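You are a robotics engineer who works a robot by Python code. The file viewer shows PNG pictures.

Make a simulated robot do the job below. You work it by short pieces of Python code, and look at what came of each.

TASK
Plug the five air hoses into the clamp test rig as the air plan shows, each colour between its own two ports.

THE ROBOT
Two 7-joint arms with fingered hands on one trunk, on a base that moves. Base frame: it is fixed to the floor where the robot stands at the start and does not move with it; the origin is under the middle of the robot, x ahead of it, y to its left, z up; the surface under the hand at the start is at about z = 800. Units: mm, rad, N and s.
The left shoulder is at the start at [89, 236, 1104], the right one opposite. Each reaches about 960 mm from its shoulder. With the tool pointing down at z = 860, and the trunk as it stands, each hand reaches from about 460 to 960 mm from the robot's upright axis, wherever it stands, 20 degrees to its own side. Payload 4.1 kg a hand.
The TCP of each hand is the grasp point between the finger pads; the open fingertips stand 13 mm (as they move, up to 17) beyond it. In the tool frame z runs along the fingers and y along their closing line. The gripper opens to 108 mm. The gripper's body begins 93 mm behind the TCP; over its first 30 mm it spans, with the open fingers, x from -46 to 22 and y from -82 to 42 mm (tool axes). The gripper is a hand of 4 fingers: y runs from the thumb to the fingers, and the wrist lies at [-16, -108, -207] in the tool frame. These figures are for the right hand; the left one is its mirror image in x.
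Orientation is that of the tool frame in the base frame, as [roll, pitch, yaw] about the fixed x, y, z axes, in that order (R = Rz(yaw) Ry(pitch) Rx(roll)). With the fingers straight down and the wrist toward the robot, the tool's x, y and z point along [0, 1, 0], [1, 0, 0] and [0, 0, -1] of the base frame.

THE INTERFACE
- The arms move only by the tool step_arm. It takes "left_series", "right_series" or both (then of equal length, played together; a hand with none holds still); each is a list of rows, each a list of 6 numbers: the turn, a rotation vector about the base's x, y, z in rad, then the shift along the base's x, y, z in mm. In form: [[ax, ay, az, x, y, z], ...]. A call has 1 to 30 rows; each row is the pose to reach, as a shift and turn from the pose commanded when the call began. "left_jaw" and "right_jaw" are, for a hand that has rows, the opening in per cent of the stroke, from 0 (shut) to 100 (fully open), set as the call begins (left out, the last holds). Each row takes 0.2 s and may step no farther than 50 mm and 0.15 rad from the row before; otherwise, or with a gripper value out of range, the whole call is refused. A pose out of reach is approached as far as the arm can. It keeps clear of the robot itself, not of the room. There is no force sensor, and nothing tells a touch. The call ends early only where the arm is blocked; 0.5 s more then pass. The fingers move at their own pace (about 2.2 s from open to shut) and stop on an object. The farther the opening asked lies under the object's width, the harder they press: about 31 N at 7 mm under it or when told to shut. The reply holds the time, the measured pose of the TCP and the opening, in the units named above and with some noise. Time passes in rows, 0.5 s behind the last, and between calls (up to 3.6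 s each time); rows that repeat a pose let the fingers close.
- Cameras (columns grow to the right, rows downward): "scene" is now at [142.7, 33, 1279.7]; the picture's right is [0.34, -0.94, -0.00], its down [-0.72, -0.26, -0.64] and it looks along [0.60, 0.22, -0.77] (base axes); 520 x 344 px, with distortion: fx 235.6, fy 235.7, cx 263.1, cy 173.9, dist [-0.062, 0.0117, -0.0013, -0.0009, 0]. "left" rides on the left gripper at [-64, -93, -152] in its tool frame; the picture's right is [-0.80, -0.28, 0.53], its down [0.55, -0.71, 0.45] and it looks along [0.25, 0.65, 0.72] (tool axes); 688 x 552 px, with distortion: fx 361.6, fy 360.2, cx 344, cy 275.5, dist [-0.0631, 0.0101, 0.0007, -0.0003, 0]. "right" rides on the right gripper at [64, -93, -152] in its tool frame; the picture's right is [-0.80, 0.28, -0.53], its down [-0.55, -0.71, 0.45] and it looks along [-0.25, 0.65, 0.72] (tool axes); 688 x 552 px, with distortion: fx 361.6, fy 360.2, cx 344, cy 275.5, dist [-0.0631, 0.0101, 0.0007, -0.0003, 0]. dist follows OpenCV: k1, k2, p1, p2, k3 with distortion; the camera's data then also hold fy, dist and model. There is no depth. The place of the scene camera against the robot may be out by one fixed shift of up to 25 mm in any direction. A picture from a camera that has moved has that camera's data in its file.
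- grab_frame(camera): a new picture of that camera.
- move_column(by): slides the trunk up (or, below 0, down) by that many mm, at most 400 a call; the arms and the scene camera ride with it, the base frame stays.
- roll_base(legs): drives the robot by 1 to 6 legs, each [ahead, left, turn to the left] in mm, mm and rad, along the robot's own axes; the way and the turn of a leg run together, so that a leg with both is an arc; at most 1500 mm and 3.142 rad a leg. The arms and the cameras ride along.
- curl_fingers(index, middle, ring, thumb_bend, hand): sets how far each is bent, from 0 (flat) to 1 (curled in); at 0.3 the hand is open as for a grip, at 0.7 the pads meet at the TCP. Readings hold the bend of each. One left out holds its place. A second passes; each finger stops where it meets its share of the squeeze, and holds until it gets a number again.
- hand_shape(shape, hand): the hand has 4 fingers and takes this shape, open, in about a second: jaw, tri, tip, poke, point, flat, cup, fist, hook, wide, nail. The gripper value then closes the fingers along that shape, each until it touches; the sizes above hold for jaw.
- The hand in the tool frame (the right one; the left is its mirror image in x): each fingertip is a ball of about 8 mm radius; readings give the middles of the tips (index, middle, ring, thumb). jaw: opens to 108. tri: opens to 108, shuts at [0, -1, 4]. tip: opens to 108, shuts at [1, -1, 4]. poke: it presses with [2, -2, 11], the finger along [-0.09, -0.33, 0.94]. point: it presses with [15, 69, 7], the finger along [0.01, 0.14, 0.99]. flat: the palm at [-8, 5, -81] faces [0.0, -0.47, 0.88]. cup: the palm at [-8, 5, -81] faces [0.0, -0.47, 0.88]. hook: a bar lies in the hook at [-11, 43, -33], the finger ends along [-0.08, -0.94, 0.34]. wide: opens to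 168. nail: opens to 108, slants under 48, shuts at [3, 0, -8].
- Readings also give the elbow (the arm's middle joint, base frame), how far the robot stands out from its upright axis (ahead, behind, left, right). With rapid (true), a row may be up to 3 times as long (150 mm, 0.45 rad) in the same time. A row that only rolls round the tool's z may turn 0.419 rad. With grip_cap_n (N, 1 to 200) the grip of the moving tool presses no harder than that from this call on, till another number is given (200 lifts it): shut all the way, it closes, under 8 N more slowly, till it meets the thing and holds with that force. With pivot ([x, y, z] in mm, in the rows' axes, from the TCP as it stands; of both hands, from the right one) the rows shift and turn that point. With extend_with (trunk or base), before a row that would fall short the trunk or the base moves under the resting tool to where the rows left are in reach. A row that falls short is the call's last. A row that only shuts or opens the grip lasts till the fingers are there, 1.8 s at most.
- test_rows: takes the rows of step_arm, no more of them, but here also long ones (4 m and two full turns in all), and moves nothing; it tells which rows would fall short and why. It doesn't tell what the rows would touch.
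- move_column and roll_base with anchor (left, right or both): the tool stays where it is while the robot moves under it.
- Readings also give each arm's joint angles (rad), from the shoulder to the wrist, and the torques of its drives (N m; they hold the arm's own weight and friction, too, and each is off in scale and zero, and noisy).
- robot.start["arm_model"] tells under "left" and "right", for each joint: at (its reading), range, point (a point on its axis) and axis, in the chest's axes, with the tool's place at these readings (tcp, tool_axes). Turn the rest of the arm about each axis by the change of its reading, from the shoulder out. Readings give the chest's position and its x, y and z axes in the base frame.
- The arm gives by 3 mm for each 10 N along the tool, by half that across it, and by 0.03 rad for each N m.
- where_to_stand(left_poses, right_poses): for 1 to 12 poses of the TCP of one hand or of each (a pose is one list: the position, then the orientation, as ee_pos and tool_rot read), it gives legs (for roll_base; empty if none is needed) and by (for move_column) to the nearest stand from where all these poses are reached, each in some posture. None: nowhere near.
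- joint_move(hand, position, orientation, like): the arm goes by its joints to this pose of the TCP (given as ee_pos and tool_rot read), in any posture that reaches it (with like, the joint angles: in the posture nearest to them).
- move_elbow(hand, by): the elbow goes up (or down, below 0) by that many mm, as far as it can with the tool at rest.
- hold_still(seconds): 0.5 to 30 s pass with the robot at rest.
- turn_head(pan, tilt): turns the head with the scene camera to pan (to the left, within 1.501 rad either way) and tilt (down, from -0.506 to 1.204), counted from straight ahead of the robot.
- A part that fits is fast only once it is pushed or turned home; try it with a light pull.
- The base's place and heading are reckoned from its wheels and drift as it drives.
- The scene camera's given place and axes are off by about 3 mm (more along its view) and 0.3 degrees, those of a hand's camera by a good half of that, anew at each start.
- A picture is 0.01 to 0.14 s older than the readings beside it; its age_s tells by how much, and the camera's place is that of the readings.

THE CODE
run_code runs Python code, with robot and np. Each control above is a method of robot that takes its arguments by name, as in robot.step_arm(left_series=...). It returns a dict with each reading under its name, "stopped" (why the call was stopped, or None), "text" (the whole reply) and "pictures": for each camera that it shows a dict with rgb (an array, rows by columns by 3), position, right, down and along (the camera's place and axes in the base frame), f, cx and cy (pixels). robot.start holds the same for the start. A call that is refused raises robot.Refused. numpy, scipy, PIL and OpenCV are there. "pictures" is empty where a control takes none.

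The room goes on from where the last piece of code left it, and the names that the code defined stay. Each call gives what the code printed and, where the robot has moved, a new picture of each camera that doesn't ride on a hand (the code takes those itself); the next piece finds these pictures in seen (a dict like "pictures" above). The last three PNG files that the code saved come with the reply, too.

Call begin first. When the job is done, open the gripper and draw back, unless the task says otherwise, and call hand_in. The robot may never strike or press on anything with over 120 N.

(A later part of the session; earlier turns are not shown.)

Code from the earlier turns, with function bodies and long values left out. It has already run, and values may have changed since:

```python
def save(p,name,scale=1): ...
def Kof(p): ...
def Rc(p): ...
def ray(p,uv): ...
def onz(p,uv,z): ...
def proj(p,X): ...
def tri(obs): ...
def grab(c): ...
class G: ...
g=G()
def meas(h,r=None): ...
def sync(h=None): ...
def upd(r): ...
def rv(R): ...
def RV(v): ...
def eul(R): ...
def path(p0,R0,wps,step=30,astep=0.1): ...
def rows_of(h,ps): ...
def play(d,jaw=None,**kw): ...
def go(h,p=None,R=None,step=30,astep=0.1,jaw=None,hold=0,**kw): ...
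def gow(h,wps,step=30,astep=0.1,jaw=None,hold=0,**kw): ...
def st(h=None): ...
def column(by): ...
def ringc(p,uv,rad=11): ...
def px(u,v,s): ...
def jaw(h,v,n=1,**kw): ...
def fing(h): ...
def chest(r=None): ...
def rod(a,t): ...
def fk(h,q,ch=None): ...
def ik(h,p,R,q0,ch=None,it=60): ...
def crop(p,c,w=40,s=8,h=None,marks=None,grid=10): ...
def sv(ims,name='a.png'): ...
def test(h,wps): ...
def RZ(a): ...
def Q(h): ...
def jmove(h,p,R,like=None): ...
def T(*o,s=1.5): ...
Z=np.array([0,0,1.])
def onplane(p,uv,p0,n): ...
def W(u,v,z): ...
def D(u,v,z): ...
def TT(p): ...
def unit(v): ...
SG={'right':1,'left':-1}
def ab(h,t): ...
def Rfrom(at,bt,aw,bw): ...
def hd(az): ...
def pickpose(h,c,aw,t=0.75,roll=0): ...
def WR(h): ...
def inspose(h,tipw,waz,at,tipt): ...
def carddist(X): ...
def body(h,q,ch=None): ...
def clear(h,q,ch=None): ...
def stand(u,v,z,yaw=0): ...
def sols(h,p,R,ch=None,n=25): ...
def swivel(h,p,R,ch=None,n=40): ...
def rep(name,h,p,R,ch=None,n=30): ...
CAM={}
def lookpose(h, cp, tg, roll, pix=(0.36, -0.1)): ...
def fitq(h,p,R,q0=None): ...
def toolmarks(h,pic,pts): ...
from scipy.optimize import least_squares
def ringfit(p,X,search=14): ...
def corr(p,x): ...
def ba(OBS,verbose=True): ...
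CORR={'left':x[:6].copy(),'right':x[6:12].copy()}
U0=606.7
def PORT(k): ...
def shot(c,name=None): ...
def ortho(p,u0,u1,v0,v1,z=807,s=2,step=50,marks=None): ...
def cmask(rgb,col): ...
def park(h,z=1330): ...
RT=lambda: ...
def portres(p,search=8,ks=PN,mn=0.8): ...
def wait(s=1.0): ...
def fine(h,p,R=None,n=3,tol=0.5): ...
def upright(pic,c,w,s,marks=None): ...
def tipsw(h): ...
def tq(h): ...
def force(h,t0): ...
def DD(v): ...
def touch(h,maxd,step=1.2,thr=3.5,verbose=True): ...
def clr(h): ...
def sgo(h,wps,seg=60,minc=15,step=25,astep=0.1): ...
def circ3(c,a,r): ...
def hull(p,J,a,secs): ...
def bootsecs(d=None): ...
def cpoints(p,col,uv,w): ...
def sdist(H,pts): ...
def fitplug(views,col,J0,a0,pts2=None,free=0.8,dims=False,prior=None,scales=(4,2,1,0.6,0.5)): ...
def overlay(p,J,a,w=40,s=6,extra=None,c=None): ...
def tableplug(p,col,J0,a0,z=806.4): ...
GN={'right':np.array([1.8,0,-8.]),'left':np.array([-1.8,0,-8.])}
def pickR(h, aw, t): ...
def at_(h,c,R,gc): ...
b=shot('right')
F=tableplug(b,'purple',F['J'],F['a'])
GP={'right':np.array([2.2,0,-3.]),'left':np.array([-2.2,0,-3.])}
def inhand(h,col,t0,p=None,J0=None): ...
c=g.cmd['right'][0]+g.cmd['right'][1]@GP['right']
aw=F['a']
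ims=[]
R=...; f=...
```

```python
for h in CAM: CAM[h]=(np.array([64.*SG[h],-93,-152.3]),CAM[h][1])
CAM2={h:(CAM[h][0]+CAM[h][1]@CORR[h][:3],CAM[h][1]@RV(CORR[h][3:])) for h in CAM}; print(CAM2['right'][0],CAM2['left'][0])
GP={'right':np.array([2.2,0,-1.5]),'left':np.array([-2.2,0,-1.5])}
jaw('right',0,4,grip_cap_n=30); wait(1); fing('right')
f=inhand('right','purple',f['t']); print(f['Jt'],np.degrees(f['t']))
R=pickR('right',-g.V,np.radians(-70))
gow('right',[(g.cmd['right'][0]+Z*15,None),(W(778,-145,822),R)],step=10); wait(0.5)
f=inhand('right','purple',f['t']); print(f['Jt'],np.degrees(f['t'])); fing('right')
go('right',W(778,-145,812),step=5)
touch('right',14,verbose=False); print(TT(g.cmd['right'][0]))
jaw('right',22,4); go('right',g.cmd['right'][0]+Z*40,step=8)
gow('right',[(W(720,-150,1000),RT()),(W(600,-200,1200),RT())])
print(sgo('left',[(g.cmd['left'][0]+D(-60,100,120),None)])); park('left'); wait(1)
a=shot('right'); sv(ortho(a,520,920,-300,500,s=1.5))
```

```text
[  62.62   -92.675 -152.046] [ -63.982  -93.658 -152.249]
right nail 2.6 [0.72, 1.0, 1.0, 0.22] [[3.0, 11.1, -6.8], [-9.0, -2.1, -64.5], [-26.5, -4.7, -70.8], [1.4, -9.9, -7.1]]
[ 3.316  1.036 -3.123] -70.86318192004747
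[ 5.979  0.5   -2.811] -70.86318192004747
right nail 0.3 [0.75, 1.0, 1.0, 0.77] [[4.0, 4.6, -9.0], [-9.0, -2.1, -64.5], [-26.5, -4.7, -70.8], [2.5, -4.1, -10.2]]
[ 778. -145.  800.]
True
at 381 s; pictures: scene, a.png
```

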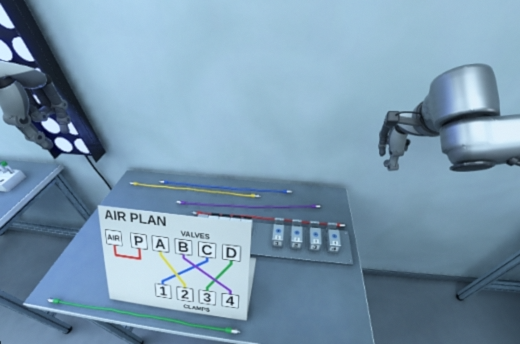

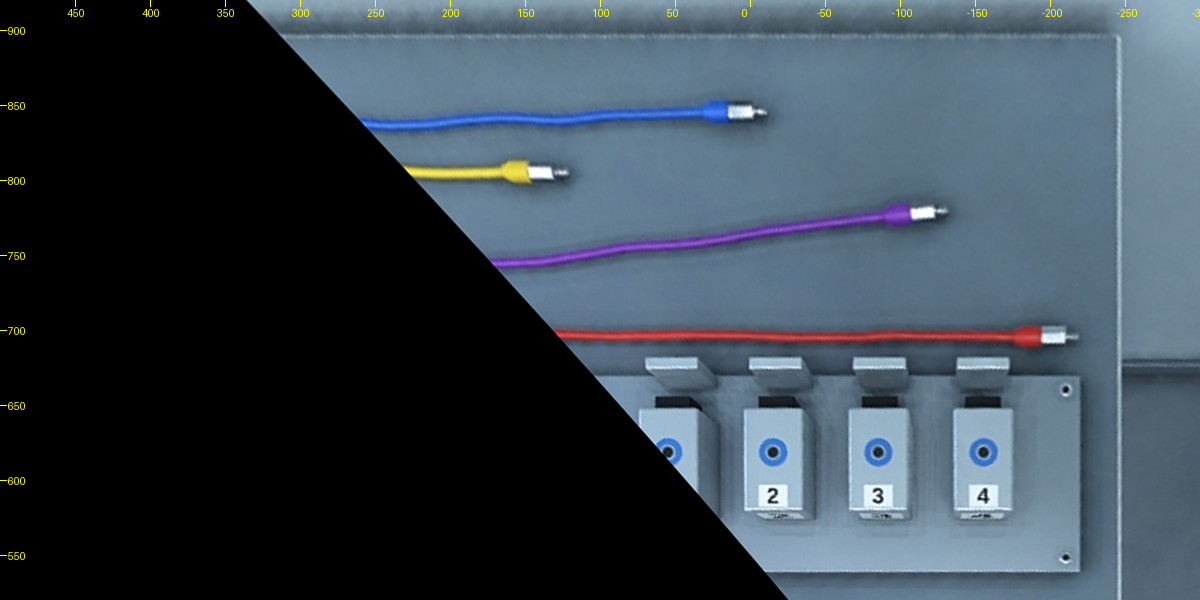

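```python
def rollto(u,v,yaw=0):
    x,y,hh=g.last['robot x, y, heading']; c,R=chest(); hh=np.arctan2(R[1,0],R[0,0])
    d=W(u,v,0)[:2]-np.array([x,y]); d=np.array([[np.cos(hh),np.sin(hh)],[-np.sin(hh),np.cos(hh)]])@d
    turn=np.arctan2(g.U[1],g.U[0])+yaw-hh
    legs=[[float(d[0]),float(d[1]),0.0]] if np.linalg.norm(d)>3 else []
    if abs(turn)>0.01: legs.append([0,0,float(turn)])
    r=upd(robot.roll_base(legs=legs)); wait(1); sync(); print(legs,g.last['robot x, y, heading'],TT(chest()[0]))
park('right'); st()
rollto(0,310)
robot.turn_head(pan=0.5,tilt=1.0); wait(0.5); a=shot('scene'); save(a,'a.png',2)
robot.turn_head(pan=0.0,tilt=0.9)
```

```text
left [ 485.8  380.8 1329.6] [-3.141  0.     1.568] w 30.8 q [ 0.976  1.936 -0.632  2.442  1.527 -1.136  0.995] elb [98.5, 596.5, 1502.9] err [-0.596  1.     1.568] [-0.    -0.004 -0.003]
right [ 483.5 -379.5 1329.9] [ 3.14  -0.005  1.569] w 23.1 q [ 1.852  1.939 -1.536  2.475  1.471 -1.154  1.004] elb [97.4, -598.6, 1498.0] err [-0.398 -0.6    1.14 ] [ 0.005 -0.004 -0.002]
[[34.634480564115044, 306.51034930864193, 0.0], [0, 0, -0.11617931279523963]] [37.3, 303.5, -0.118] [   2.706  307.483 1355.2  ]
at 389 s; pictures: scene, a.png
```

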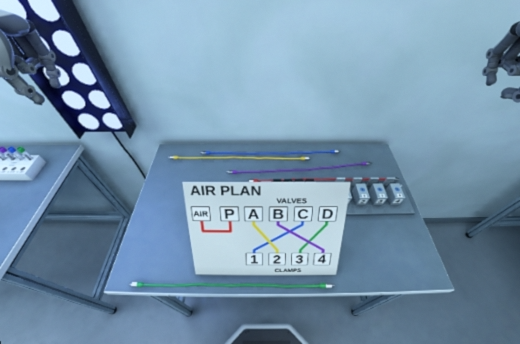

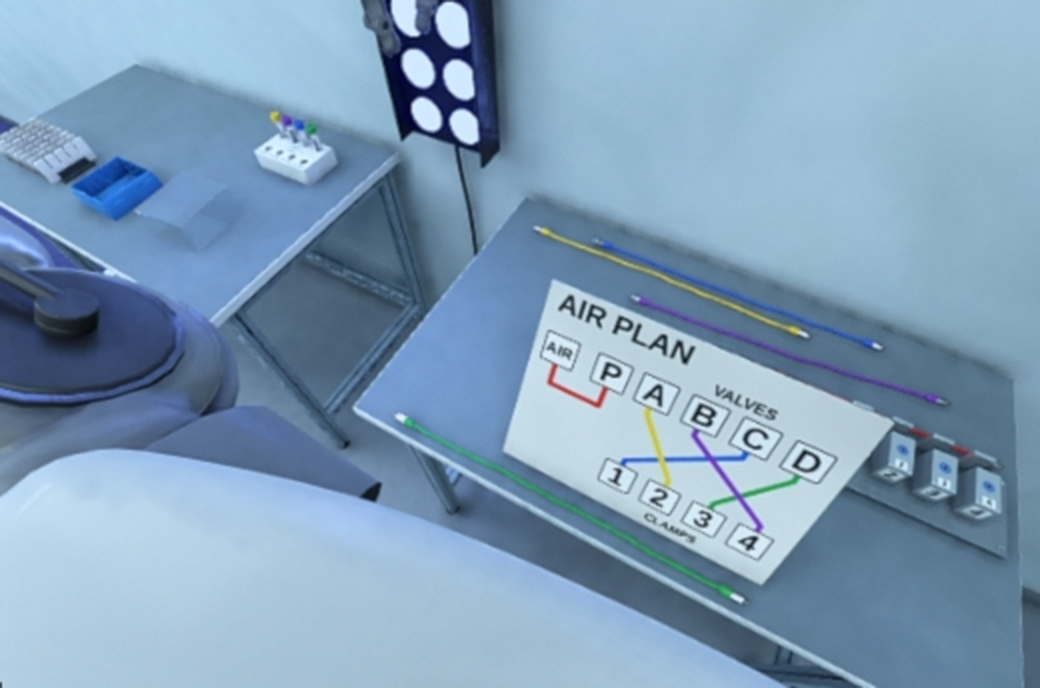

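```python
s=seen['scene']
for uv in [(191,313),(355,313)]: print(TT(onz(s,uv,0)))
for uv in [(106,293),(454,292),(160,143),(388,142)]: print(TT(onz(s,uv,800)))
for uv in [(240,325),(289,325)]: print(TT(onz(s,uv,200)))
rollto(190,300)
print(g.last['stands out'],g.last['trunk travel left (down, up)'])
robot.turn_head(pan=0.0,tilt=1.0)
```

```text
[336.085 724.079   0.   ]
[ 329.874 -226.834    0.   ]
[282.544 769.54  800.   ]
[ 277.587 -261.905  800.   ]
[908.166 772.046 800.   ]
[ 913.005 -266.462  800.   ]
[260.207 420.262 200.   ]
[259.156 180.288 200.   ]
[[188.12377186157704, -5.540373733424148, 0.0]] [216.4, 277.5, -0.114] [ 188.646  300.672 1355.9  ]
[544.0, 289.0, 677.0, 678.0] [-862.0, 78.0]
at 394 s; pictures: scene
```

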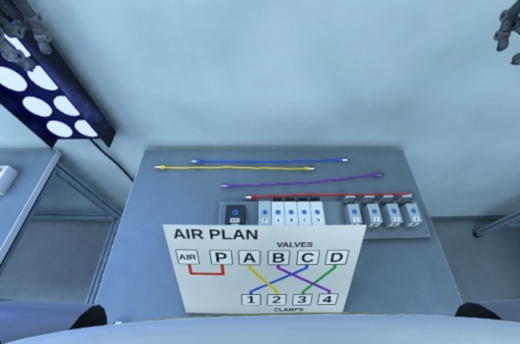

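```python
def register(pics,search=12,apply=True):
    obs=[(p,k,uv) for p in pics for k,uv in portres(p,search).items()]
    print([(k) for p,k,uv in obs])
    c=W(U0,150,0)
    def X(x,k): return c+RZ(x[3]/300)@(PORT(k)-c)+x[:3]
    def res(x): return np.r_[np.concatenate([proj(p,X(x,k))[0]-uv for p,k,uv in obs])/0.7,x/np.array([15,15,0.7,6])]
    s=least_squares(res,np.zeros(4),loss='soft_l1'); x=s.x; print('shift',DD(x[:3]),'turn',x[3]/300,'rms px',np.sqrt(np.mean((res(x)[:-4]*.7)**2)))
    if apply:
        Rz=RZ(x[3]/300); g.O=c+Rz@(g.O-c)+x[:3]*[1,1,0]; g.U=Rz@g.U; g.V=Rz@g.V
print(sgo('left',[(W(720,560,1180),RV(g.V*0.3)@RT())]),sgo('right',[(W(720,60,1180),RV(g.V*0.3)@RT())])); wait(1.2)
a=shot('left'); b=shot('right'); register([a,b]); st(); print(clr('left'),clr('right'))
sv([ortho(a,560,920,150,790,s=1.3),ortho(b,560,920,-200,440,s=1.3)])
```

```text
True True
['AIR', 'B', 'C', 'D', '1', '2', '3', '4']
shift [ 0.945  0.78  -0.221] turn -0.0003858366991760126 rms px 0.2537919811180775
left [ 781.6  473.  1178.6] [-2.843  0.003  1.451] w 30.8 q [ 1.028  1.283 -0.864  2.33   1.283 -1.546  1.244] elb [581.3, 797.8, 1359.5] err [ 1.587  0.158 -1.4  ] [-0.003 -0.001 -0.004]
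right [ 723.   -23.3 1178.3] [-2.839  0.002  1.457] w 23.1 q [ 1.66   1.372 -1.653  2.349  1.328 -1.166  1.384] elb [457.7, -287.1, 1490.0] err [ 0.896  0.493 -1.7  ] [-0.002  0.003  0.002]
[255. 120.] [255. 121.]
at 404 s; pictures: scene, a.png
```

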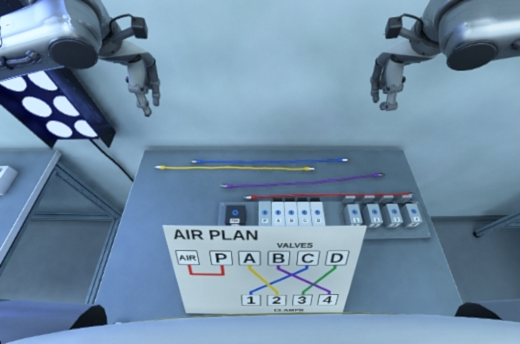

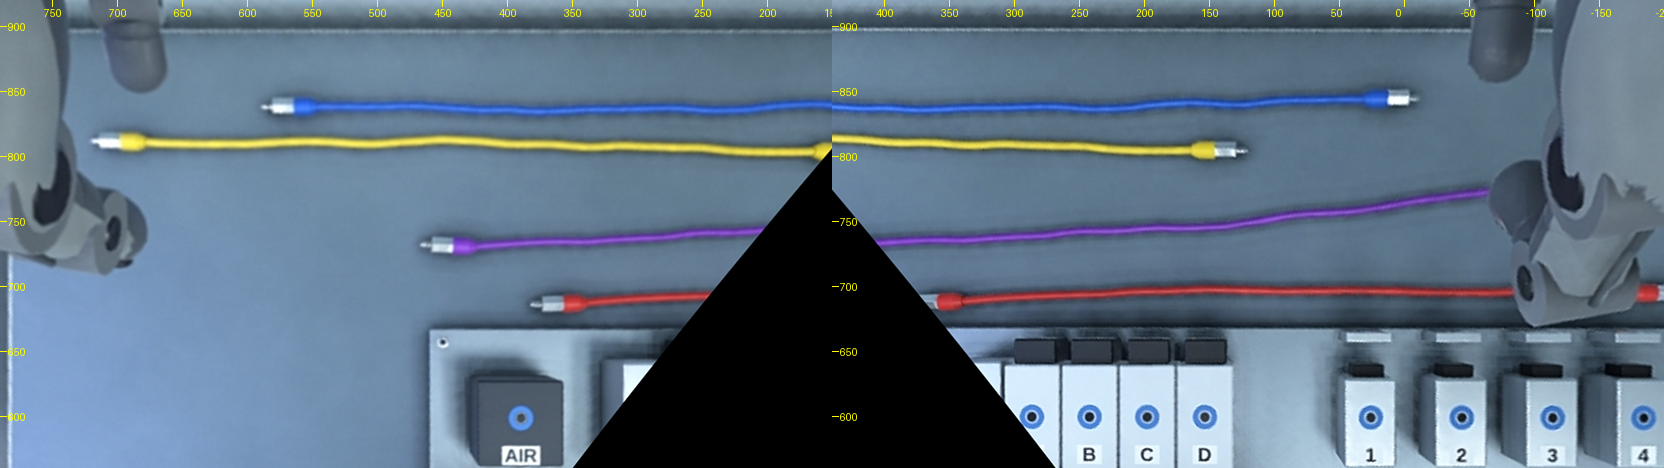

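```python
def shape(h,s,v=None,cap=None):
    upd(robot.hand_shape(shape=s,hand=h))
    if v is not None: jaw(h,v,3,**({'grip_cap_n':cap} if cap else {}))
def survey(h,col,J,a,side=-1):
    """hover straight down beyond the plug and measure it on the table"""
    R=pickR(h,a,side*np.pi/2); c=J+unit(a)*(35 if side<0 else -15); c[2]=880
    ok=sgo(h,[(at_(h,c+Z*80,R,GN[h]),R),(at_(h,c,R,GN[h]),R)]); wait(1.2)
    p=shot(h); F=tableplug(p,col,J,a); F['p']=p
    print('J',TT(F['J']),'a',DD(F['a']),F['n'],'clear',clr(h)); return F
def nailpick(h,F,s=8,side=-1,roll=0.03):
    aw=unit(F['a']*[1,1,0]); R=pickR(h,aw,side*np.pi/2); R=R@RV([roll,0,0]); c=F['J']+aw*s; c[2]=808.5
    gow(h,[(at_(h,c+Z*25,R,GN[h]),R),(at_(h,c+Z*6,R,GN[h]),R)],step=8); wait(0.6)
    touch(h,14,thr=3,verbose=False); print('touch',TT(g.cmd[h][0]),[np.round(TT(x),1) for x in tipsw(h)[0:4:3]])
    ims=[crop(shot(h),(344-19*SG[h],340),45,3)]
    jaw(h,0,6,grip_cap_n=5); wait(1.0); fing(h); ims.append(crop(shot(h),(344-19*SG[h],340),45,3))
    for dz in [4,4,12]:
        go(h,g.cmd[h][0]+Z*dz,step=4); wait(0.6); print(g.last[h+'_grip_width'])
    ims.append(crop(shot(h),(344-19*SG[h],340),45,3)); return ims
shape('left','nail',22,5); shape('right','jaw',45)
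F=survey('left','purple',W(732,441,806.4),g.V)
ims=nailpick('left',F)
sv([overlay(F['p'],F['J'],F['a'],45,3)]+ims); st('left'); print(clr('left'))
```

```text
J [731.375 442.658 806.365] a [0.036 0.999 0.007] [94] clear [ 58. 124.]
touch [731.485 452.461 799.304] [array([750.3, 449.5, 808.5]), array([712.1, 453. , 810.4])]
left nail 8.7 [0.73, 0.99, 1.0, 0.3] [[-2.7, 10.7, -7.8], [8.3, -2.2, -60.8], [26.7, -6.5, -69.0], [-2.5, -11.1, -8.6]]
7.8
7.3
5.9
left [781.5 365.  818.9] [-3.113 -0.005  1.421] w 5.9 q [ 0.553  0.737 -1.319  1.841  0.08  -1.147  1.471] elb [549.8, 697.7, 1109.0] err [ 1.395 -0.3   -0.404] [ 0.005 -0.002  0.002]
[ 44. 122.]
at 433 s; pictures: scene, a.png
```

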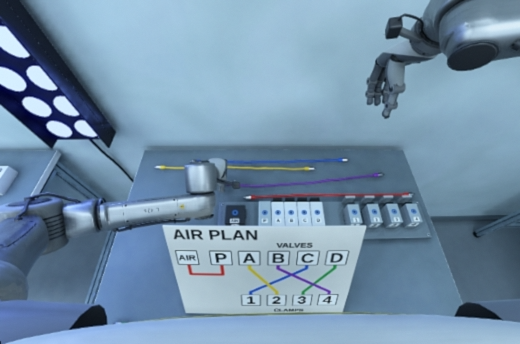

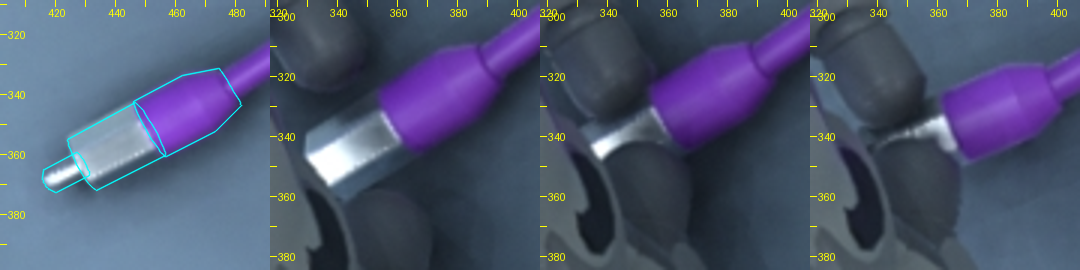

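```python
jaw('left',0,4,grip_cap_n=15); wait(0.5); fing('left')
f=inhand('left','purple',np.radians(-110),J0=np.array([-10,0,1.])); print(f['Jt'],np.degrees(f['t']),f['n'])
GV=np.array([0,2,3.7])
def other(h): return 'left' if h=='right' else 'right'
def giverpose(h,f,J,aw,roll=0):
    R=RV(unit(aw)*roll)@Rfrom(f['at'],np.array([0,0,-1.]),aw,Z); return J-R@f['Jt'],R
def recvpose(h,J,aw,t=0.45,roll=0,s=-5.5):
    at,bt=ab(h,t); R=RV(unit(aw)*roll)@Rfrom(at,bt,aw,Z); return J+unit(aw)*s-R@GV,R
def adir(az,el): return hd(az)*np.cos(el)+Z*np.sin(el)
def qual(h,p,R):
    ps=path(*g.cmd[h],[(p,R)],40,0.2); q=Q(h); mm=9; cc=999
    for pp,RR in ps:
        q,ok,m=fitq(h,pp,RR,q); mm=min(mm,m)
        if not ok: return 'no'
    return 'm %.2f clr %s q %s'%(mm,np.round(clear(h,q)),np.round(q,2))
for J in [W(750,380,960),W(740,330,1000)]:
  for az,el in [(np.pi/2,-0.35),(np.pi/2,-0.6),(1.2,-0.35)]:
    aw=adir(az,el); print(TT(J),az,el,'giver',qual('left',*giverpose('left',f,J,aw)))
    for roll in [0,-0.3]: print('    recv',roll,qual('right',*recvpose('right',J,aw,0.45,roll)), DD(recvpose('right',J,aw,0.45,roll)[1]@WR('right')))
```

```text
left nail 4.8 [0.73, 1.0, 1.0, 0.28] [[-2.7, 10.9, -8.1], [9.3, -2.2, -63.4], [27.2, -5.3, -70.8], [-1.0, -10.2, -8.6]]
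[-9.379  0.784  0.779] -107.96210768863294 [116]
[750. 380. 960.] 1.5707963267948966 -0.35 giver m 0.49 clr [ 83. 105.] q [ 0.47  0.85 -1.05  2.03  0.26 -0.71  1.65]
    recv 0 m 0.16 clr [ 77. 106.] q [ 0.81  0.63 -1.46  1.87 -0.05 -0.75  2.25] [-108.    -155.696  137.345]
    recv -0.3 m 0.14 clr [ 41. 110.] q [ 0.66  0.61 -1.36  1.78 -0.42 -0.59  2.19] [-125.527 -167.798  104.191]
[750. 380. 960.] 1.5707963267948966 -0.6 giver m 0.57 clr [ 84. 105.] q [ 0.36  0.84 -0.98  1.94  0.28 -0.4   1.69]
    recv 0 m 0.16 clr [118. 106.] q [ 1.04  0.6  -1.62  1.93  0.15 -1.    2.21] [-108.    -116.876  171.595]
    recv -0.3 m 0.14 clr [ 82. 110.] q [ 0.91  0.62 -1.58  1.88 -0.18 -0.87  2.09] [-125.527 -136.805  142.466]
[750. 380. 960.] 1.2 -0.35 giver m 0.57 clr [152.  88.] q [ 0.76  0.98 -1.3   1.93  0.79 -0.38  1.19]
    recv 0 m 0.14 clr [ 57. 127.] q [ 0.89  0.54 -1.61  1.92 -0.16 -1.21  2.66] [-157.078 -105.98   137.345]
    recv -0.3 m 0.11 clr [ 27. 130.] q [ 0.83  0.52 -1.64  1.84 -0.46 -1.19  2.56] [-177.799 -110.909  104.191]
[ 740.  330. 1000.] 1.5707963267948966 -0.35 giver m 0.39 clr [ 74. 115.] q [ 0.52  0.77 -1.05  2.12  0.25 -0.9   1.68]
    recv 0 m 0.15 clr [ 99. 116.] q [ 0.84  0.8  -1.45  2.04 -0.   -0.76  2.25] [-108.    -155.696  137.345]
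    recv -0.3 m 0.12 clr [ 62. 120.] q [ 0.67  0.77 -1.35  1.96 -0.36 -0.61  2.18] [-125.527 -167.798  104.191]
[ 740.  330. 1000.] 1.5707963267948966 -0.6 giver m 0.47 clr [ 61. 115.] q [ 0.4   0.77 -0.97  2.05  0.24 -0.59  1.73]
    recv 0 m 0.15 clr [132. 116.] q [ 1.06  0.76 -1.6   2.1   0.18 -1.01  2.19] [-108.    -116.876  171.595]
    recv -0.3 m 0.13 clr [ 98. 120.] q [ 0.93  0.78 -1.56  2.05 -0.14 -0.88  2.07] [-125.527 -136.805  142.466]
[ 740.  330. 1000.] 1.2 -0.35 giver m 0.49 clr [140.  98.] q [ 0.75  0.9  -1.2   2.03  0.72 -0.56  1.28]
    recv 0 m 0.12 clr [ 69. 137.] q [ 0.91  0.69 -1.6   2.1  -0.13 -1.23  2.64] [-157.078 -105.98   137.345]
    recv -0.3 m 0.09 clr [ 32. 140.] q [ 0.84  0.68 -1.62  2.03 -0.45 -1.21  2.53] [-177.799 -110.909  104.191]
at 434 s; pictures: scene
```

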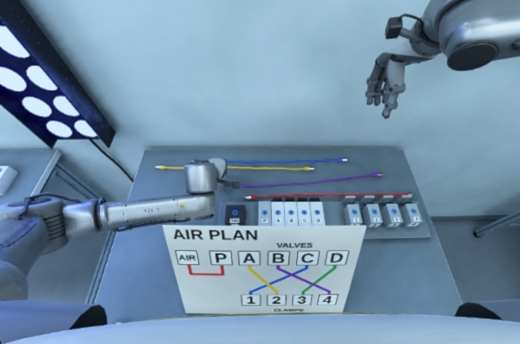

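```python
Jw=W(745,370,960); aw=adir(np.pi/2,-0.35)
pg,Rg=giverpose('left',f,Jw,aw)
print(sgo('left',[(g.cmd['left'][0]+Z*60+g.V*-20,None),(pg,Rg)],step=12,astep=0.06)); fing('left')
pr,Rr=recvpose('right',Jw,aw); at,bt=ab('right',0.45); bw=Rr@bt
print(sgo('right',[(pr-aw*90+bw*110,Rr),(pr-aw*50+bw*40,Rr)])); wait(1.2); st(); print(clr('left'),clr('right'))
a=shot('left'); b=shot('right')
f=inhand('left','purple',f['t'],a,f['Jt']); print(f['Jt'],np.degrees(f['t']),f['n'])
F=fitplug([b,a],'purple',f['J'],f['a']); print(TT(F['J']),DD(F['a']),F['o'],F['n'])
sv([overlay(a,F['J']+F['o'][1],F['a'],90,3),overlay(b,F['J'],F['a'],90,3)])
```

```text
True
left nail 4.7 [0.73, 1.0, 1.0, 0.28] [[-3.3, 9.6, -7.9], [9.3, -2.2, -63.4], [27.2, -5.3, -70.8], [-1.0, -10.2, -8.6]]
True
left [785.4 291.  953.6] [-3.14   0.661  1.454] w 4.7 q [ 0.449  0.826 -1.03   2.054  0.25  -0.759  1.634] elb [521.4, 737.9, 1119.7] err [ 1.302  1.266 -1.236] [0.003 0.002 0.   ]
right [ 777.9  242.8 1017.8] [-3.14  -0.768  1.456] w 48.3 q [ 0.874  0.794 -1.449  2.07   0.033 -0.791  2.25 ] elb [523.1, -212.1, 1195.0] err [ 0.704  1.459 -1.46 ] [-0.003  0.001  0.003]
[ 74. 111.] [109. 115.]
[-9.541  1.155  1.563] -110.24779353416112 [116]
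[747.855 373.058 955.754] [ 0.024  0.94  -0.341] [array([0., 0., 0.]), array([ 0.451, -2.382,  0.189])] [85, 117]
at 449 s; pictures: scene, a.png
```

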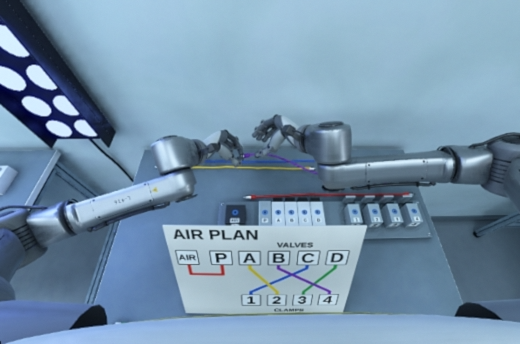

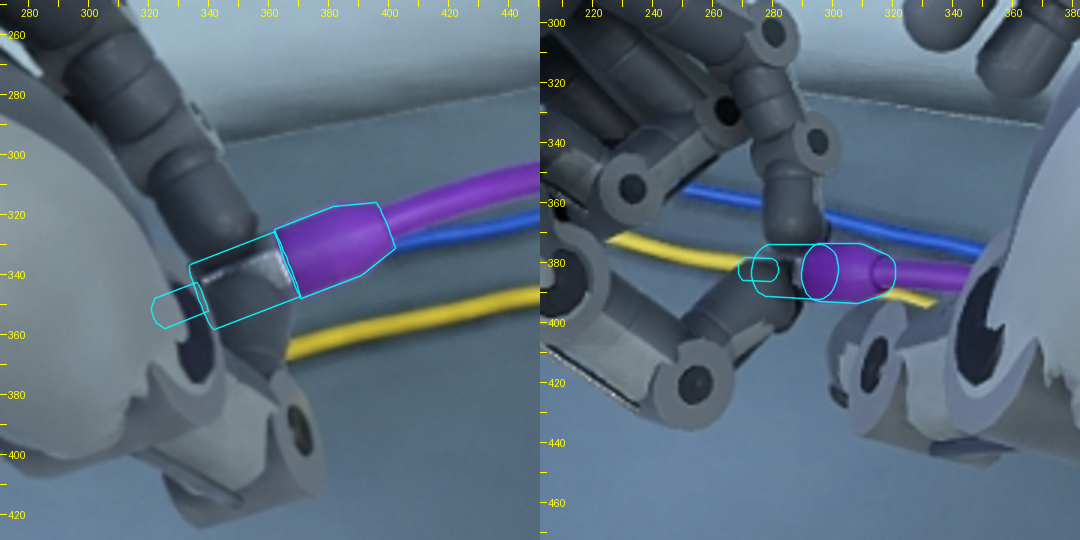

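```python
pl,Rl=meas('left'); Jm=pl+Rl@f['Jt']; am=Rl@f['at']; print(TT(Jm),DD(am),TT(f['J']),DD(f['a']))
Jw=(Jm+f['J']+F['J'])/3; aw=unit(am+F['a'])
pr,Rr=recvpose('right',Jw,aw); bw=Rr@bt
gow('right',[(pr-aw*25+bw*8,Rr),(pr-aw*12,Rr)],step=8); jaw('right',30,3); go('right',pr,Rr,step=5); wait(1.2)
a=shot('left'); b=shot('right'); fing('right'); fing('left')
def rel(h,p,J,a): pt,Rt=p['tool']; return Rt.T@(J-pt),Rt.T@a
f=inhand('left','purple',f['t'],a,f['Jt'])
F=fitplug([b,a],'purple',f['J'],f['a']); print(TT(F['J']),DD(F['a']),F['o'],F['n'],'in right tool',rel('right',b,F['J']-5.5*F['a'],F['a']),rel('right',b,f['J']-5.5*f['a'],f['a']))
sv([overlay(a,F['J']+F['o'][1],F['a'],70,4,proj(a,tipsw('right'))),overlay(b,F['J'],F['a'],70,4,proj(b,tipsw('left')))])
```

```text
[746.528 370.786 958.222] [-0.011  0.953 -0.303] [747.154 371.591 958.13 ] [-0.009  0.954 -0.3  ]
right jaw 32.3 [0.58, 0.58, 0.58, 0.58] [[9.1, 25.2, 4.5], [-10.8, 24.0, 4.0], [-26.9, 25.3, 0.2], [-2.5, -24.0, 3.4]]
left nail 3.0 [0.73, 1.0, 1.0, 0.27] [[-3.4, 8.7, -7.9], [9.3, -2.2, -63.4], [27.2, -5.3, -70.8], [-1.9, -10.7, -8.4]]
[746.597 372.784 957.575] [-0.006  0.958 -0.286] [array([0., 0., 0.]), array([ 0.265, -1.969,  0.435])] [119, 116] in right tool (array([-0.274,  1.543,  3.123]), array([ 0.468, -0.015,  0.884])) (array([0.542, 0.871, 0.602]), array([ 0.456, -0.019,  0.89 ]))
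at 456 s; pictures: scene, a.png
```

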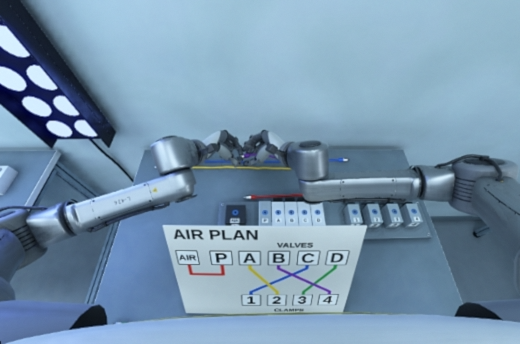

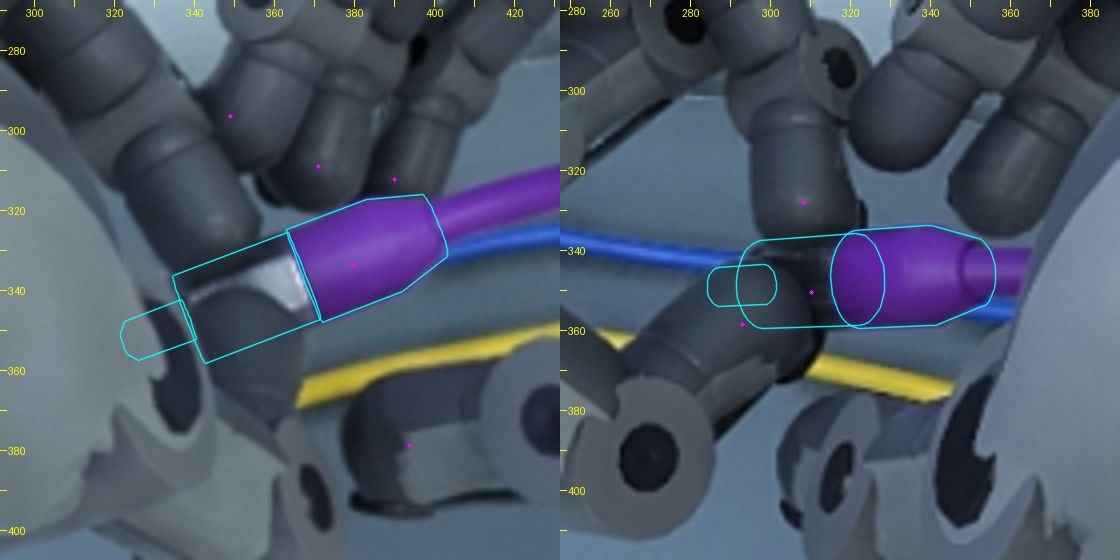

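```python
Jw=F['J']; aw=F['a']
pr,Rr=recvpose('right',Jw,aw,t=0.3,s=-8)
go('right',pr-aw*4,Rr,step=4,astep=0.04); go('right',pr,Rr); wait(1)
ims=[]
def both(w=55,s=4):
    a=shot('left'); b=shot('right'); return [crop(a,(370,335),w,s),crop(b,(325,340),w,s)]
ims+=both(45,4)
jaw('right',0,8,grip_cap_n=6); wait(1.5); fing('right'); fing('left')
ims+=both(45,4)
sv(ims)
```

```text
right jaw 0.0 [0.66, 0.71, 0.72, 0.69] [[8.8, 10.5, 5.5], [-9.7, 2.8, 2.7], [-27.0, 0.1, -0.1], [0.6, -8.9, 3.1]]
left nail 4.3 [0.74, 1.0, 1.0, 0.27] [[-4.4, 7.6, -8.9], [9.3, -2.2, -63.4], [27.2, -5.3, -70.8], [-1.6, -11.0, -8.7]]
at 464 s; pictures: scene, a.png
```

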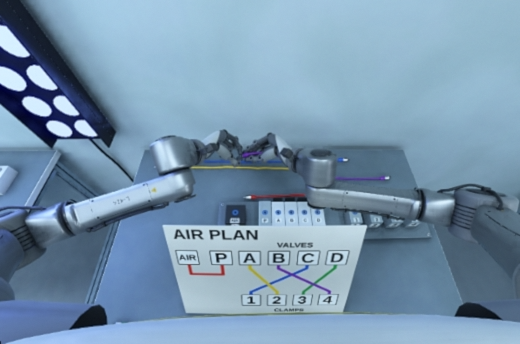

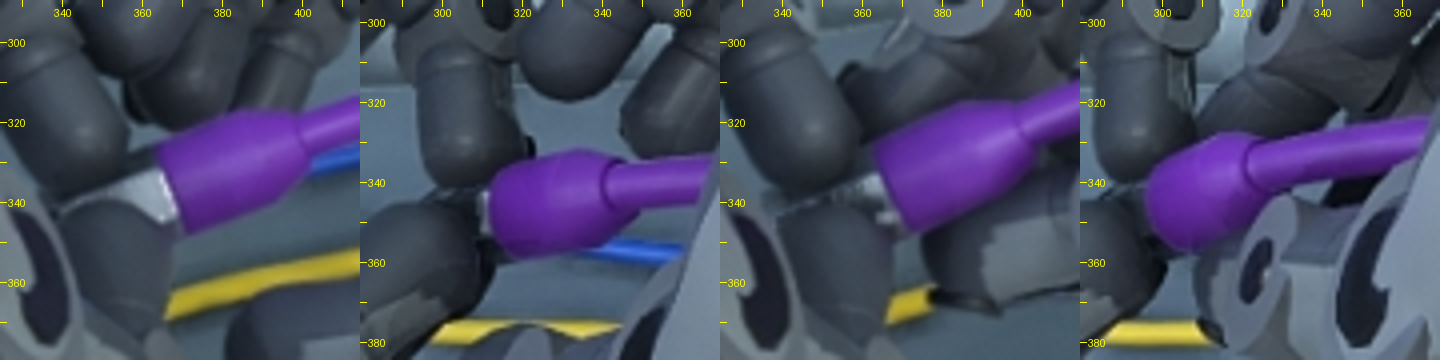

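```python
jaw('right',45,5); wait(0.5); fing('left')
a=shot('left'); b=shot('right')
f=inhand('left','purple',f['t'],a,f['Jt']); print(f['Jt'],np.degrees(f['t']),f['n'])
F=fitplug([b,a],'purple',f['J'],f['a']); print(TT(F['J']),DD(F['a']),F['o'],F['n'],'in right tool',rel('right',b,F['J']-8*F['a'],F['a']))
pr,Rr=g.cmd['right']; bw=Rr@ab('right',0.3)[1]
gow('right',[(pr-aw*25+bw*10,Rr),(pr-aw*60+bw*60,Rr)],step=10)
for J in [W(735,370,980)]:
  for az,el in [(np.pi/2-0.45,-0.2),(np.pi/2-0.45,-0.45),(np.pi/2-0.8,-0.3)]:
    aw=adir(az,el); print(TT(J),az,el,'giver',qual('left',*giverpose('left',f,J,aw)))
    for roll in [1.57,1.2,0.9]: print('    recv',roll,qual('right',*recvpose('right',J,aw,0.4,roll)), DD(recvpose('right',J,aw,0.4,roll)[1]@WR('right')))
```

```text
left nail 2.9 [0.73, 1.0, 1.0, 0.27] [[-4.9, 9.0, -8.2], [9.3, -2.2, -63.4], [27.2, -5.3, -70.8], [-1.9, -10.0, -8.5]]
[-10.84    0.604   1.067] -113.55905341801733 [118]
[744.853 372.783 958.987] [ 0.052  0.927 -0.371] [array([0., 0., 0.]), array([ 1.094, -1.581, -0.22 ])] [99, 117] in right tool (array([1.12 , 1.077, 0.653]), array([0.203, 0.056, 0.978]))
[735. 370. 980.] 1.1207963267948966 -0.2 giver m 0.48 clr [161.  98.] q [ 0.87  1.01 -1.4   2.    0.82 -0.36  1.15]
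    recv 1.57 m 0.09 clr [143.  77.] q [ 0.9   0.71 -1.27  1.93  1.28 -0.76  2.92] [ -15.359 -183.041  145.015]
    recv 1.2 m 0.06 clr [111. 113.] q [ 0.8   0.66 -1.23  2.01  0.82 -0.95  2.94] [ -53.127 -161.161  161.163]
    recv 0.9 m 0.14 clr [ 80. 150.] q [ 0.73  0.6  -1.23  2.05  0.5  -1.08  2.87] [ -87.072 -144.539  162.16 ]
[735. 370. 980.] 1.1207963267948966 -0.45 giver m 0.51 clr [176.  93.] q [ 1.05  1.02 -1.72  1.89  1.04  0.08  1.15]
    recv 1.57 m 0.05 clr [114.  63.] q [ 0.77  0.51 -0.95  1.88  1.22 -1.33  2.95] [   2.566 -145.934  182.936]
    recv 1.2 m 0.05 clr [134.  94.] q [ 0.9   0.57 -1.19  1.98  0.98 -1.26  2.95] [ -33.509 -120.549  197.773]
    recv 0.9 m 0.13 clr [117. 130.] q [ 0.89  0.55 -1.25  2.03  0.71 -1.35  2.87] [ -67.35  -103.711  198.688]
[735. 370. 980.] 0.7707963267948965 -0.3 giver m 0.14 clr [208.  74.] q [ 1.57  0.77 -2.43  1.72  1.02  0.54  1.22]
    recv 1.57 m 0.05 clr [-33. 124.] q [ 0.33  0.14 -0.59  2.01  0.64 -1.55  2.95] [ -66.192 -155.994  161.411]
    recv 1.2 m 0.05 clr [-21. 146.] q [ 0.43  0.26 -0.83  2.04  0.43 -1.54  2.95] [ -93.023 -121.378  177.153]
    recv 0.9 m 0.05 clr [ -8. 172.] q [ 0.52  0.32 -1.02  2.04  0.25 -1.56  2.95] [-119.14   -94.056  178.124]
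at 469 s; pictures: scene
```

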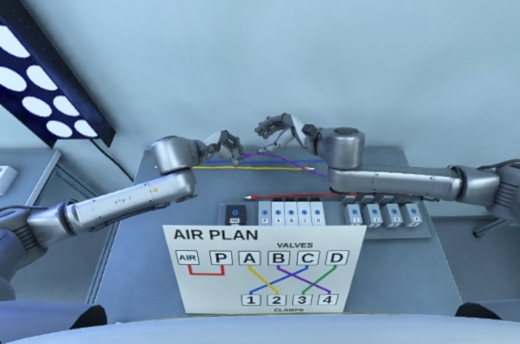

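```python
def gspheres(h):
    k=SG[h]; S=[]
    for s in np.linspace(0,1,4): S+=[((3.5*k,9.5+17*s,-8-5*s),7.2),((1.8*k,-10.3-25*s,-8.5-8*s),8.3)]
    S+=[((3.5*k,9.5,-3.5),4.6),((1.8*k,-10.3,-4),4.6)]
    return S
def rspheres(h,o=0):
    k=SG[h]; S=[]
    for x in (9,-10): S+=[((x*k,12+o,4.3),7.2),((x*k,12+o+3,4.3+4.2),4.3),((x*k,24+o,-9),7.5)]
    S+=[((0,-12.5-o,3.3),8.1),((0,-12.5-o-4,3.3+4),4.6),((-27*k,2+o,0),7.2)]
    return S
def fclear(hg,f,t,roll,s):
    hr=other(hg); aw=np.array([0,SG[hr]*1.,0]); pg,Rg=giverpose(hg,f,np.zeros(3),aw); pr,Rr=recvpose(hr,np.zeros(3),aw,t,roll,s); m=99
    for o in (0,4,10):
        for c1,r1 in gspheres(hg):
            for c2,r2 in rspheres(hr,o): m=min(m,np.linalg.norm(pg+Rg@np.array(c1)-pr-Rr@np.array(c2))-r1-r2)
    return m
for t_ in [0,0.2,0.4]:
    print(t_,[(r_,round(fclear('left',f,t_,r_,-6),1)) for r_ in [-1.2,-0.8,-0.4,0,0.4,0.8,1.0,1.2,1.57]])
J=W(745,370,980)
for az,el in [(np.pi/2,-0.2),(np.pi/2-0.25,-0.25),(np.pi/2+0.2,-0.25)]:
    aw=adir(az,el); print(az,el)
    for rg in [-0.4,-0.7]: print('  giver',rg,qual('left',*giverpose('left',f,J,aw,rg)))
    for roll in [-0.6,0.6,0.9,1.2]: print('    recv',roll,qual('right',*recvpose('right',J,aw,0.3,roll)))
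```

```text
0 [(-1.2, np.float64(0.3)), (-0.8, np.float64(1.0)), (-0.4, np.float64(2.2)), (0, np.float64(0.5)), (0.4, np.float64(0.8)), (0.8, np.float64(2.7)), (1.0, np.float64(3.2)), (1.2, np.float64(4.0)), (1.57, np.float64(5.6))]
0.2 [(-1.2, np.float64(2.3)), (-0.8, np.float64(3.0)), (-0.4, np.float64(0.2)), (0, np.float64(-1.3)), (0.4, np.float64(-0.3)), (0.8, np.float64(1.0)), (1.0, np.float64(1.6)), (1.2, np.float64(2.5)), (1.57, np.float64(4.6))]
0.4 [(-1.2, np.float64(2.0)), (-0.8, np.float64(1.0)), (-0.4, np.float64(-1.7)), (0, np.float64(-2.7)), (0.4, np.float64(-1.9)), (0.8, np.float64(-0.6)), (1.0, np.float64(0.1)), (1.2, np.float64(1.2)), (1.57, np.float64(3.5))]
1.5707963267948966 -0.2
  giver -0.4 m 0.47 clr [  2. 125.] q [ 0.2   0.66 -0.88  2.   -0.37 -0.64  1.63]
  giver -0.7 m 0.48 clr [-28. 139.] q [-0.05  0.37 -0.59  1.83 -0.92 -0.27  1.68]
    recv -0.6 m 0.60 clr [  4. 117.] q [ 0.18  0.3  -0.69  1.54 -0.87  0.2   2.  ]
    recv 0.6 m 0.49 clr [121. 114.] q [ 0.88  0.72 -1.44  1.93  0.46 -0.6   2.52]
    recv 0.9 m 0.47 clr [160. 103.] q [ 1.04  0.73 -1.52  1.91  0.88 -0.58  2.53]
    recv 1.2 m 0.49 clr [195.  62.] q [ 1.18  0.72 -1.58  1.84  1.41 -0.56  2.4 ]
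1.3207963267948966 -0.25
  giver -0.4 m 0.49 clr [ 56. 113.] q [ 0.27  0.78 -0.91  1.94 -0.1  -0.34  1.48]
  giver -0.7 m 0.50 clr [ 24. 126.] q [ 0.02  0.49 -0.62  1.8  -0.51 -0.04  1.45]
    recv -0.6 m 0.57 clr [-28. 131.] q [ 0.16  0.33 -0.78  1.62 -1.32 -0.16  2.43]
    recv 0.6 m 0.33 clr [ 73. 130.] q [ 0.73  0.62 -1.29  2.    0.27 -0.95  2.67]
    recv 0.9 m 0.24 clr [109. 130.] q [ 0.82  0.66 -1.3   2.    0.6  -0.93  2.77]
    recv 1.2 m 0.19 clr [142.  91.] q [ 0.92  0.68 -1.31  1.95  0.96 -0.86  2.81]
1.7707963267948965 -0.25
  giver -0.4 m 0.46 clr [-35. 136.] q [ 0.13  0.55 -0.86  2.   -0.56 -0.79  1.76]
  giver -0.7 m 0.47 clr [-41. 149.] q [-0.07  0.31 -0.63  1.81 -1.2  -0.47  1.96]
    recv -0.6 m 0.62 clr [ 48. 106.] q [ 0.35  0.44 -0.85  1.49 -0.63  0.3   1.93]
    recv 0.6 m 0.53 clr [169.  95.] q [ 1.12  0.74 -1.65  1.87  0.7  -0.4   2.35]
    recv 0.9 m 0.50 clr [210.  83.] q [ 1.32  0.7  -1.78  1.83  1.26 -0.38  2.23]
    recv 1.2 m 0.49 clr [233.  42.] q [ 1.36  0.65 -1.7   1.7   1.85 -0.57  1.95]
at 469 s; pictures: none, as the robot has not moved
```

```python
Jw=W(735,370,965); aw=adir(np.pi/2,-0.35)
pg,Rg=giverpose('left',f,Jw,aw,0.85); print(qual('left',pg,Rg),fclear('left',f,0.25,-0.85,-7))
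ps=[giverpose('left',f,Jw,aw,r_) for r_ in np.linspace(0.1,0.85,6)]
print(sgo('left',ps,step=10,astep=0.06)); wait(1); fing('left'); print(clr('left'))
def measure(hg,col,f,verbose=True):
    hr=other(hg); a=shot(hg); b=shot(hr); f=inhand(hg,col,f['t'],a,f['Jt'])
    F=fitplug([b,a],col,f['J'],f['a'],free=1.0); F['pa']=a; F['pb']=b
    if verbose: print('giver',f['Jt'],np.degrees(f['t']).round(1),'J',TT(F['J']),'a',DD(F['a']),'o',DD(F['o'][1]),F['n'],'in receiver',*rel(hr,b,F['J'],F['a']))
    return f,F
def showHO(hg,F,w=70,s=4):
    hr=other(hg); a,b=F['pa'],F['pb']
    tw=lambda h,p,o: [p['tool'][0]+p['tool'][1]@np.array(x,float)+o for x in g.last[h+'_fingertips']]
    return [overlay(a,F['J']+F['o'][1],F['a'],w,s,proj(a,tw(hr,b,F['o'][1]))),overlay(b,F['J'],F['a'],w,s,proj(b,tw(hg,a,-F['o'][1])))]
f,F=measure('left','purple',f)
pr,Rr=recvpose('right',F['J'],F['a'],0.25,0,-7); bw=Rr@ab('right',0.25)[1]; aw=F['a']
gow('right',[(pr-aw*45+bw*35,Rr),(pr-aw*22+bw*6,Rr),(pr-aw*12,Rr)],step=8); jaw('right',30,3); wait(1)
f,F=measure('left','purple',f); sv(showHO('left',F))
```

```text
m 0.48 clr [208.  59.] q [ 0.99  0.86 -1.28  1.65  1.89 -0.88  0.92] 3.5725922228008518
True
left nail 3.2 [0.73, 1.0, 1.0, 0.27] [[-4.9, 9.0, -8.2], [9.3, -2.2, -63.4], [27.2, -5.3, -70.8], [-1.9, -10.0, -8.5]]
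[210.  62.]
giver [-11.313   0.204   0.095] -115.6 J [736.968 371.782 967.099] a [ 0.046  0.971 -0.234] o [0.003 0.    0.012] [0, 119] in receiver [-32.028  -6.322  77.716] [0.342 0.051 0.938]
giver [-11.235   0.532   0.309] -115.2 J [738.287 372.13  963.909] a [-0.051  0.835 -0.548] o [-2.131 -1.28   0.06 ] [90, 117] in receiver [ 2.343  2.39  21.231] [-0.094 -0.088  0.992]
at 481 s; pictures: scene, a.png
```

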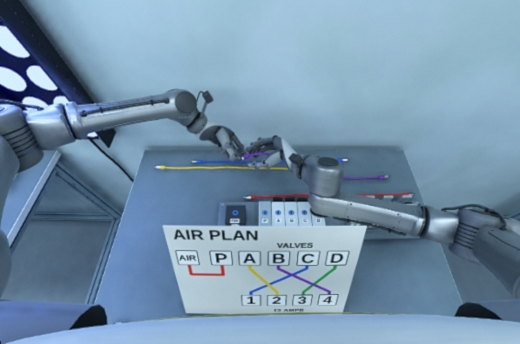

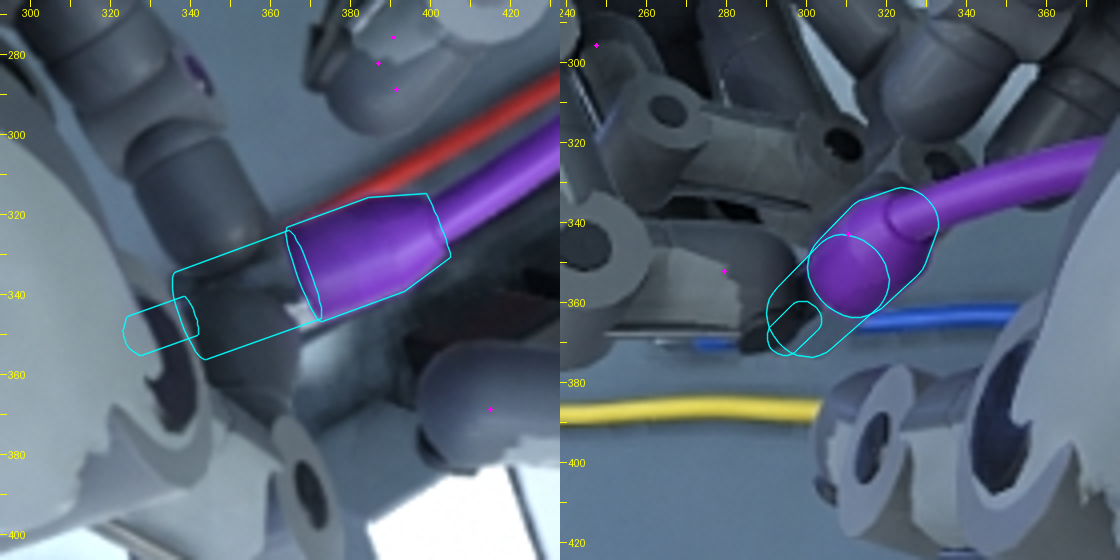

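```python
def wclear(hg,F,pr,Rr):
    pg,Rg=F['pa']['tool']; pg=pg-F['o'][1]; m=99
    for o in (0,4,10):
        for c1,r1 in gspheres(hg):
            for c2,r2 in rspheres(other(hg),o): m=min(m,np.linalg.norm(pg+Rg@np.array(c1)-pr-Rr@np.array(c2))-r1-r2)
    return round(float(m),1)
def torecv(hr,F,t,roll,s,back=0):
    """command for the receiver, corrected by where its own camera says it is"""
    pr,Rr=recvpose(hr,F['J'],F['a'],t,roll,s); c=wclear(other(hr),F,pr,Rr); pt,Rt=F['pb']['tool']
    return pr-F['a']*back+(g.cmd[hr][0]-pt),Rr,c
print('plug in giver',rel('left',F['pa'],F['J']+F['o'][1],F['a']))
for t_ in (0,0.1,0.25): print([torecv('right',F,t_,r_,-7)[2] for r_ in (-0.2,0,0.2)])
pr,Rr,c=torecv('right',F,0.1,0,-7,5); go('right',pr,Rr,step=4,astep=0.04); wait(1)
def measure2(hg,col,F):
    hr=other(hg); a=shot(hg); b=shot(hr)
    F2=fitplug([b,a],col,F['J'],F['a'],free=1.0); F2['pa']=a; F2['pb']=b; F=F2
    print('J',TT(F['J']),'a',DD(F['a']),'o',DD(F['o'][1]),F['n'],'in receiver',*rel(hr,b,F['J'],F['a']),'in giver',*rel(hg,a,F['J']+F['o'][1],F['a'])); return F
F=measure2('left','purple',F)
pr,Rr,c=torecv('right',F,0.1,0,-7); print(c); go('right',pr,Rr,step=4,astep=0.04); wait(1)
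F=measure2('left','purple',F); print('grip point in receiver',rel('right',F['pb'],F['J']-7*F['a'],F['a'])[0]); fing('left')
sv(showHO('left',F))
```

```text
plug in giver (array([-10.975,   1.425,   1.899]), array([ 0.971,  0.099, -0.216]))
[2.4, 3.4, 2.9]
[3.5, 3.0, 1.9]
[2.7, 1.5, 0.4]
J [738.17  371.525 965.718] a [-0.06   0.819 -0.571] o [-1.988 -0.953 -2.046] [100, 116] in receiver [ 0.905  2.02  15.021] [ 0.069 -0.007  0.998] in giver [-11.014   1.727   2.169] [ 0.975  0.113 -0.19 ]
2.6
J [737.17  371.073 965.103] a [-0.067  0.827 -0.558] o [-1.172 -0.758 -2.042] [105, 117] in receiver [ 1.205  2.019 10.807] [ 0.111 -0.005  0.994] in giver [-10.794   2.088   2.711] [ 0.976  0.097 -0.196]
grip point in receiver [0.428 2.057 3.85 ]
left nail 3.3 [0.73, 1.0, 1.0, 0.27] [[-5.6, 9.8, -7.7], [9.3, -2.2, -63.4], [27.2, -5.3, -70.8], [-1.8, -9.2, -8.7]]
at 486 s; pictures: scene, a.png
```

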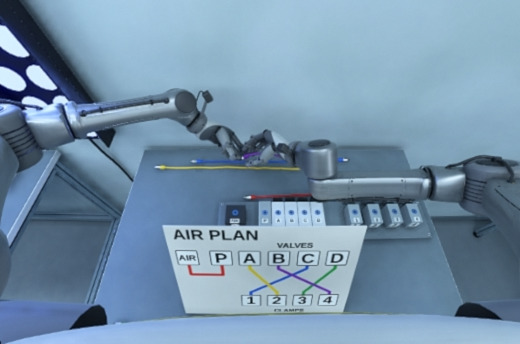

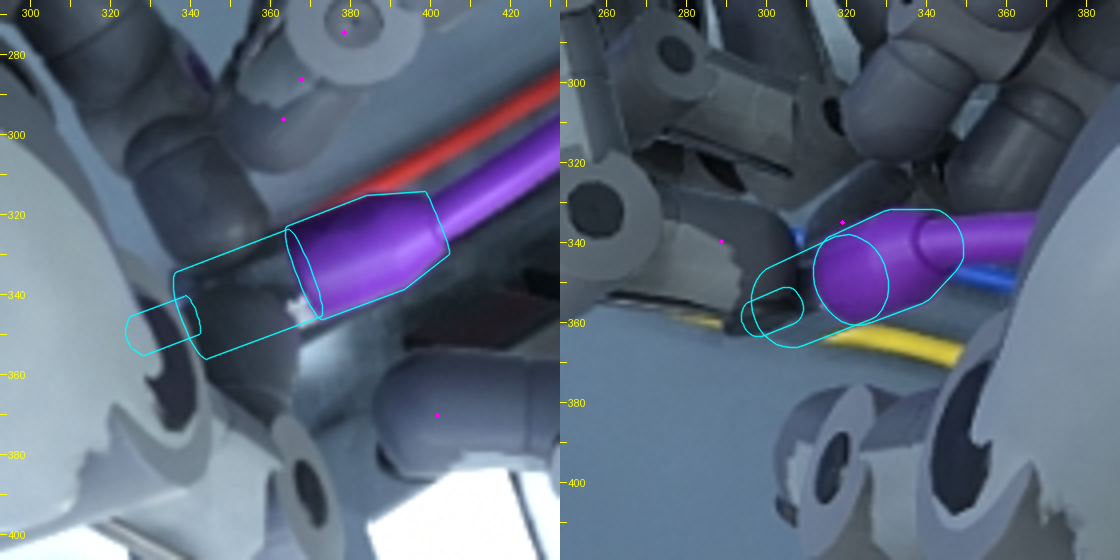

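```python
jaw('right',0,8,grip_cap_n=6); wait(1.5); fing('right'); fing('left')
F=measure2('left','purple',F); print('grip point in receiver',rel('right',F['pb'],F['J']-7*F['a'],F['a'])[0])
sv(showHO('left',F,55,5))
```

```text
right jaw 3.0 [0.67, 0.7, 0.71, 0.69] [[9.5, 10.6, 4.1], [-10.7, 7.5, 3.4], [-27.9, 5.5, 0.8], [1.4, -9.0, 2.2]]
left nail 2.9 [0.73, 1.0, 1.0, 0.27] [[-5.6, 9.8, -7.7], [9.3, -2.2, -63.4], [27.2, -5.3, -70.8], [-1.8, -9.2, -8.7]]
J [737.537 371.368 964.654] a [-0.097  0.809 -0.58 ] o [-0.593 -0.198  0.339] [60, 59] in receiver [ 0.633  2.662 10.967] [ 0.084 -0.036  0.996] in giver [-11.591   1.025   1.044] [ 0.983  0.098 -0.156]
grip point in receiver [0.046 2.916 3.997]
at 491 s; pictures: scene, a.png
```

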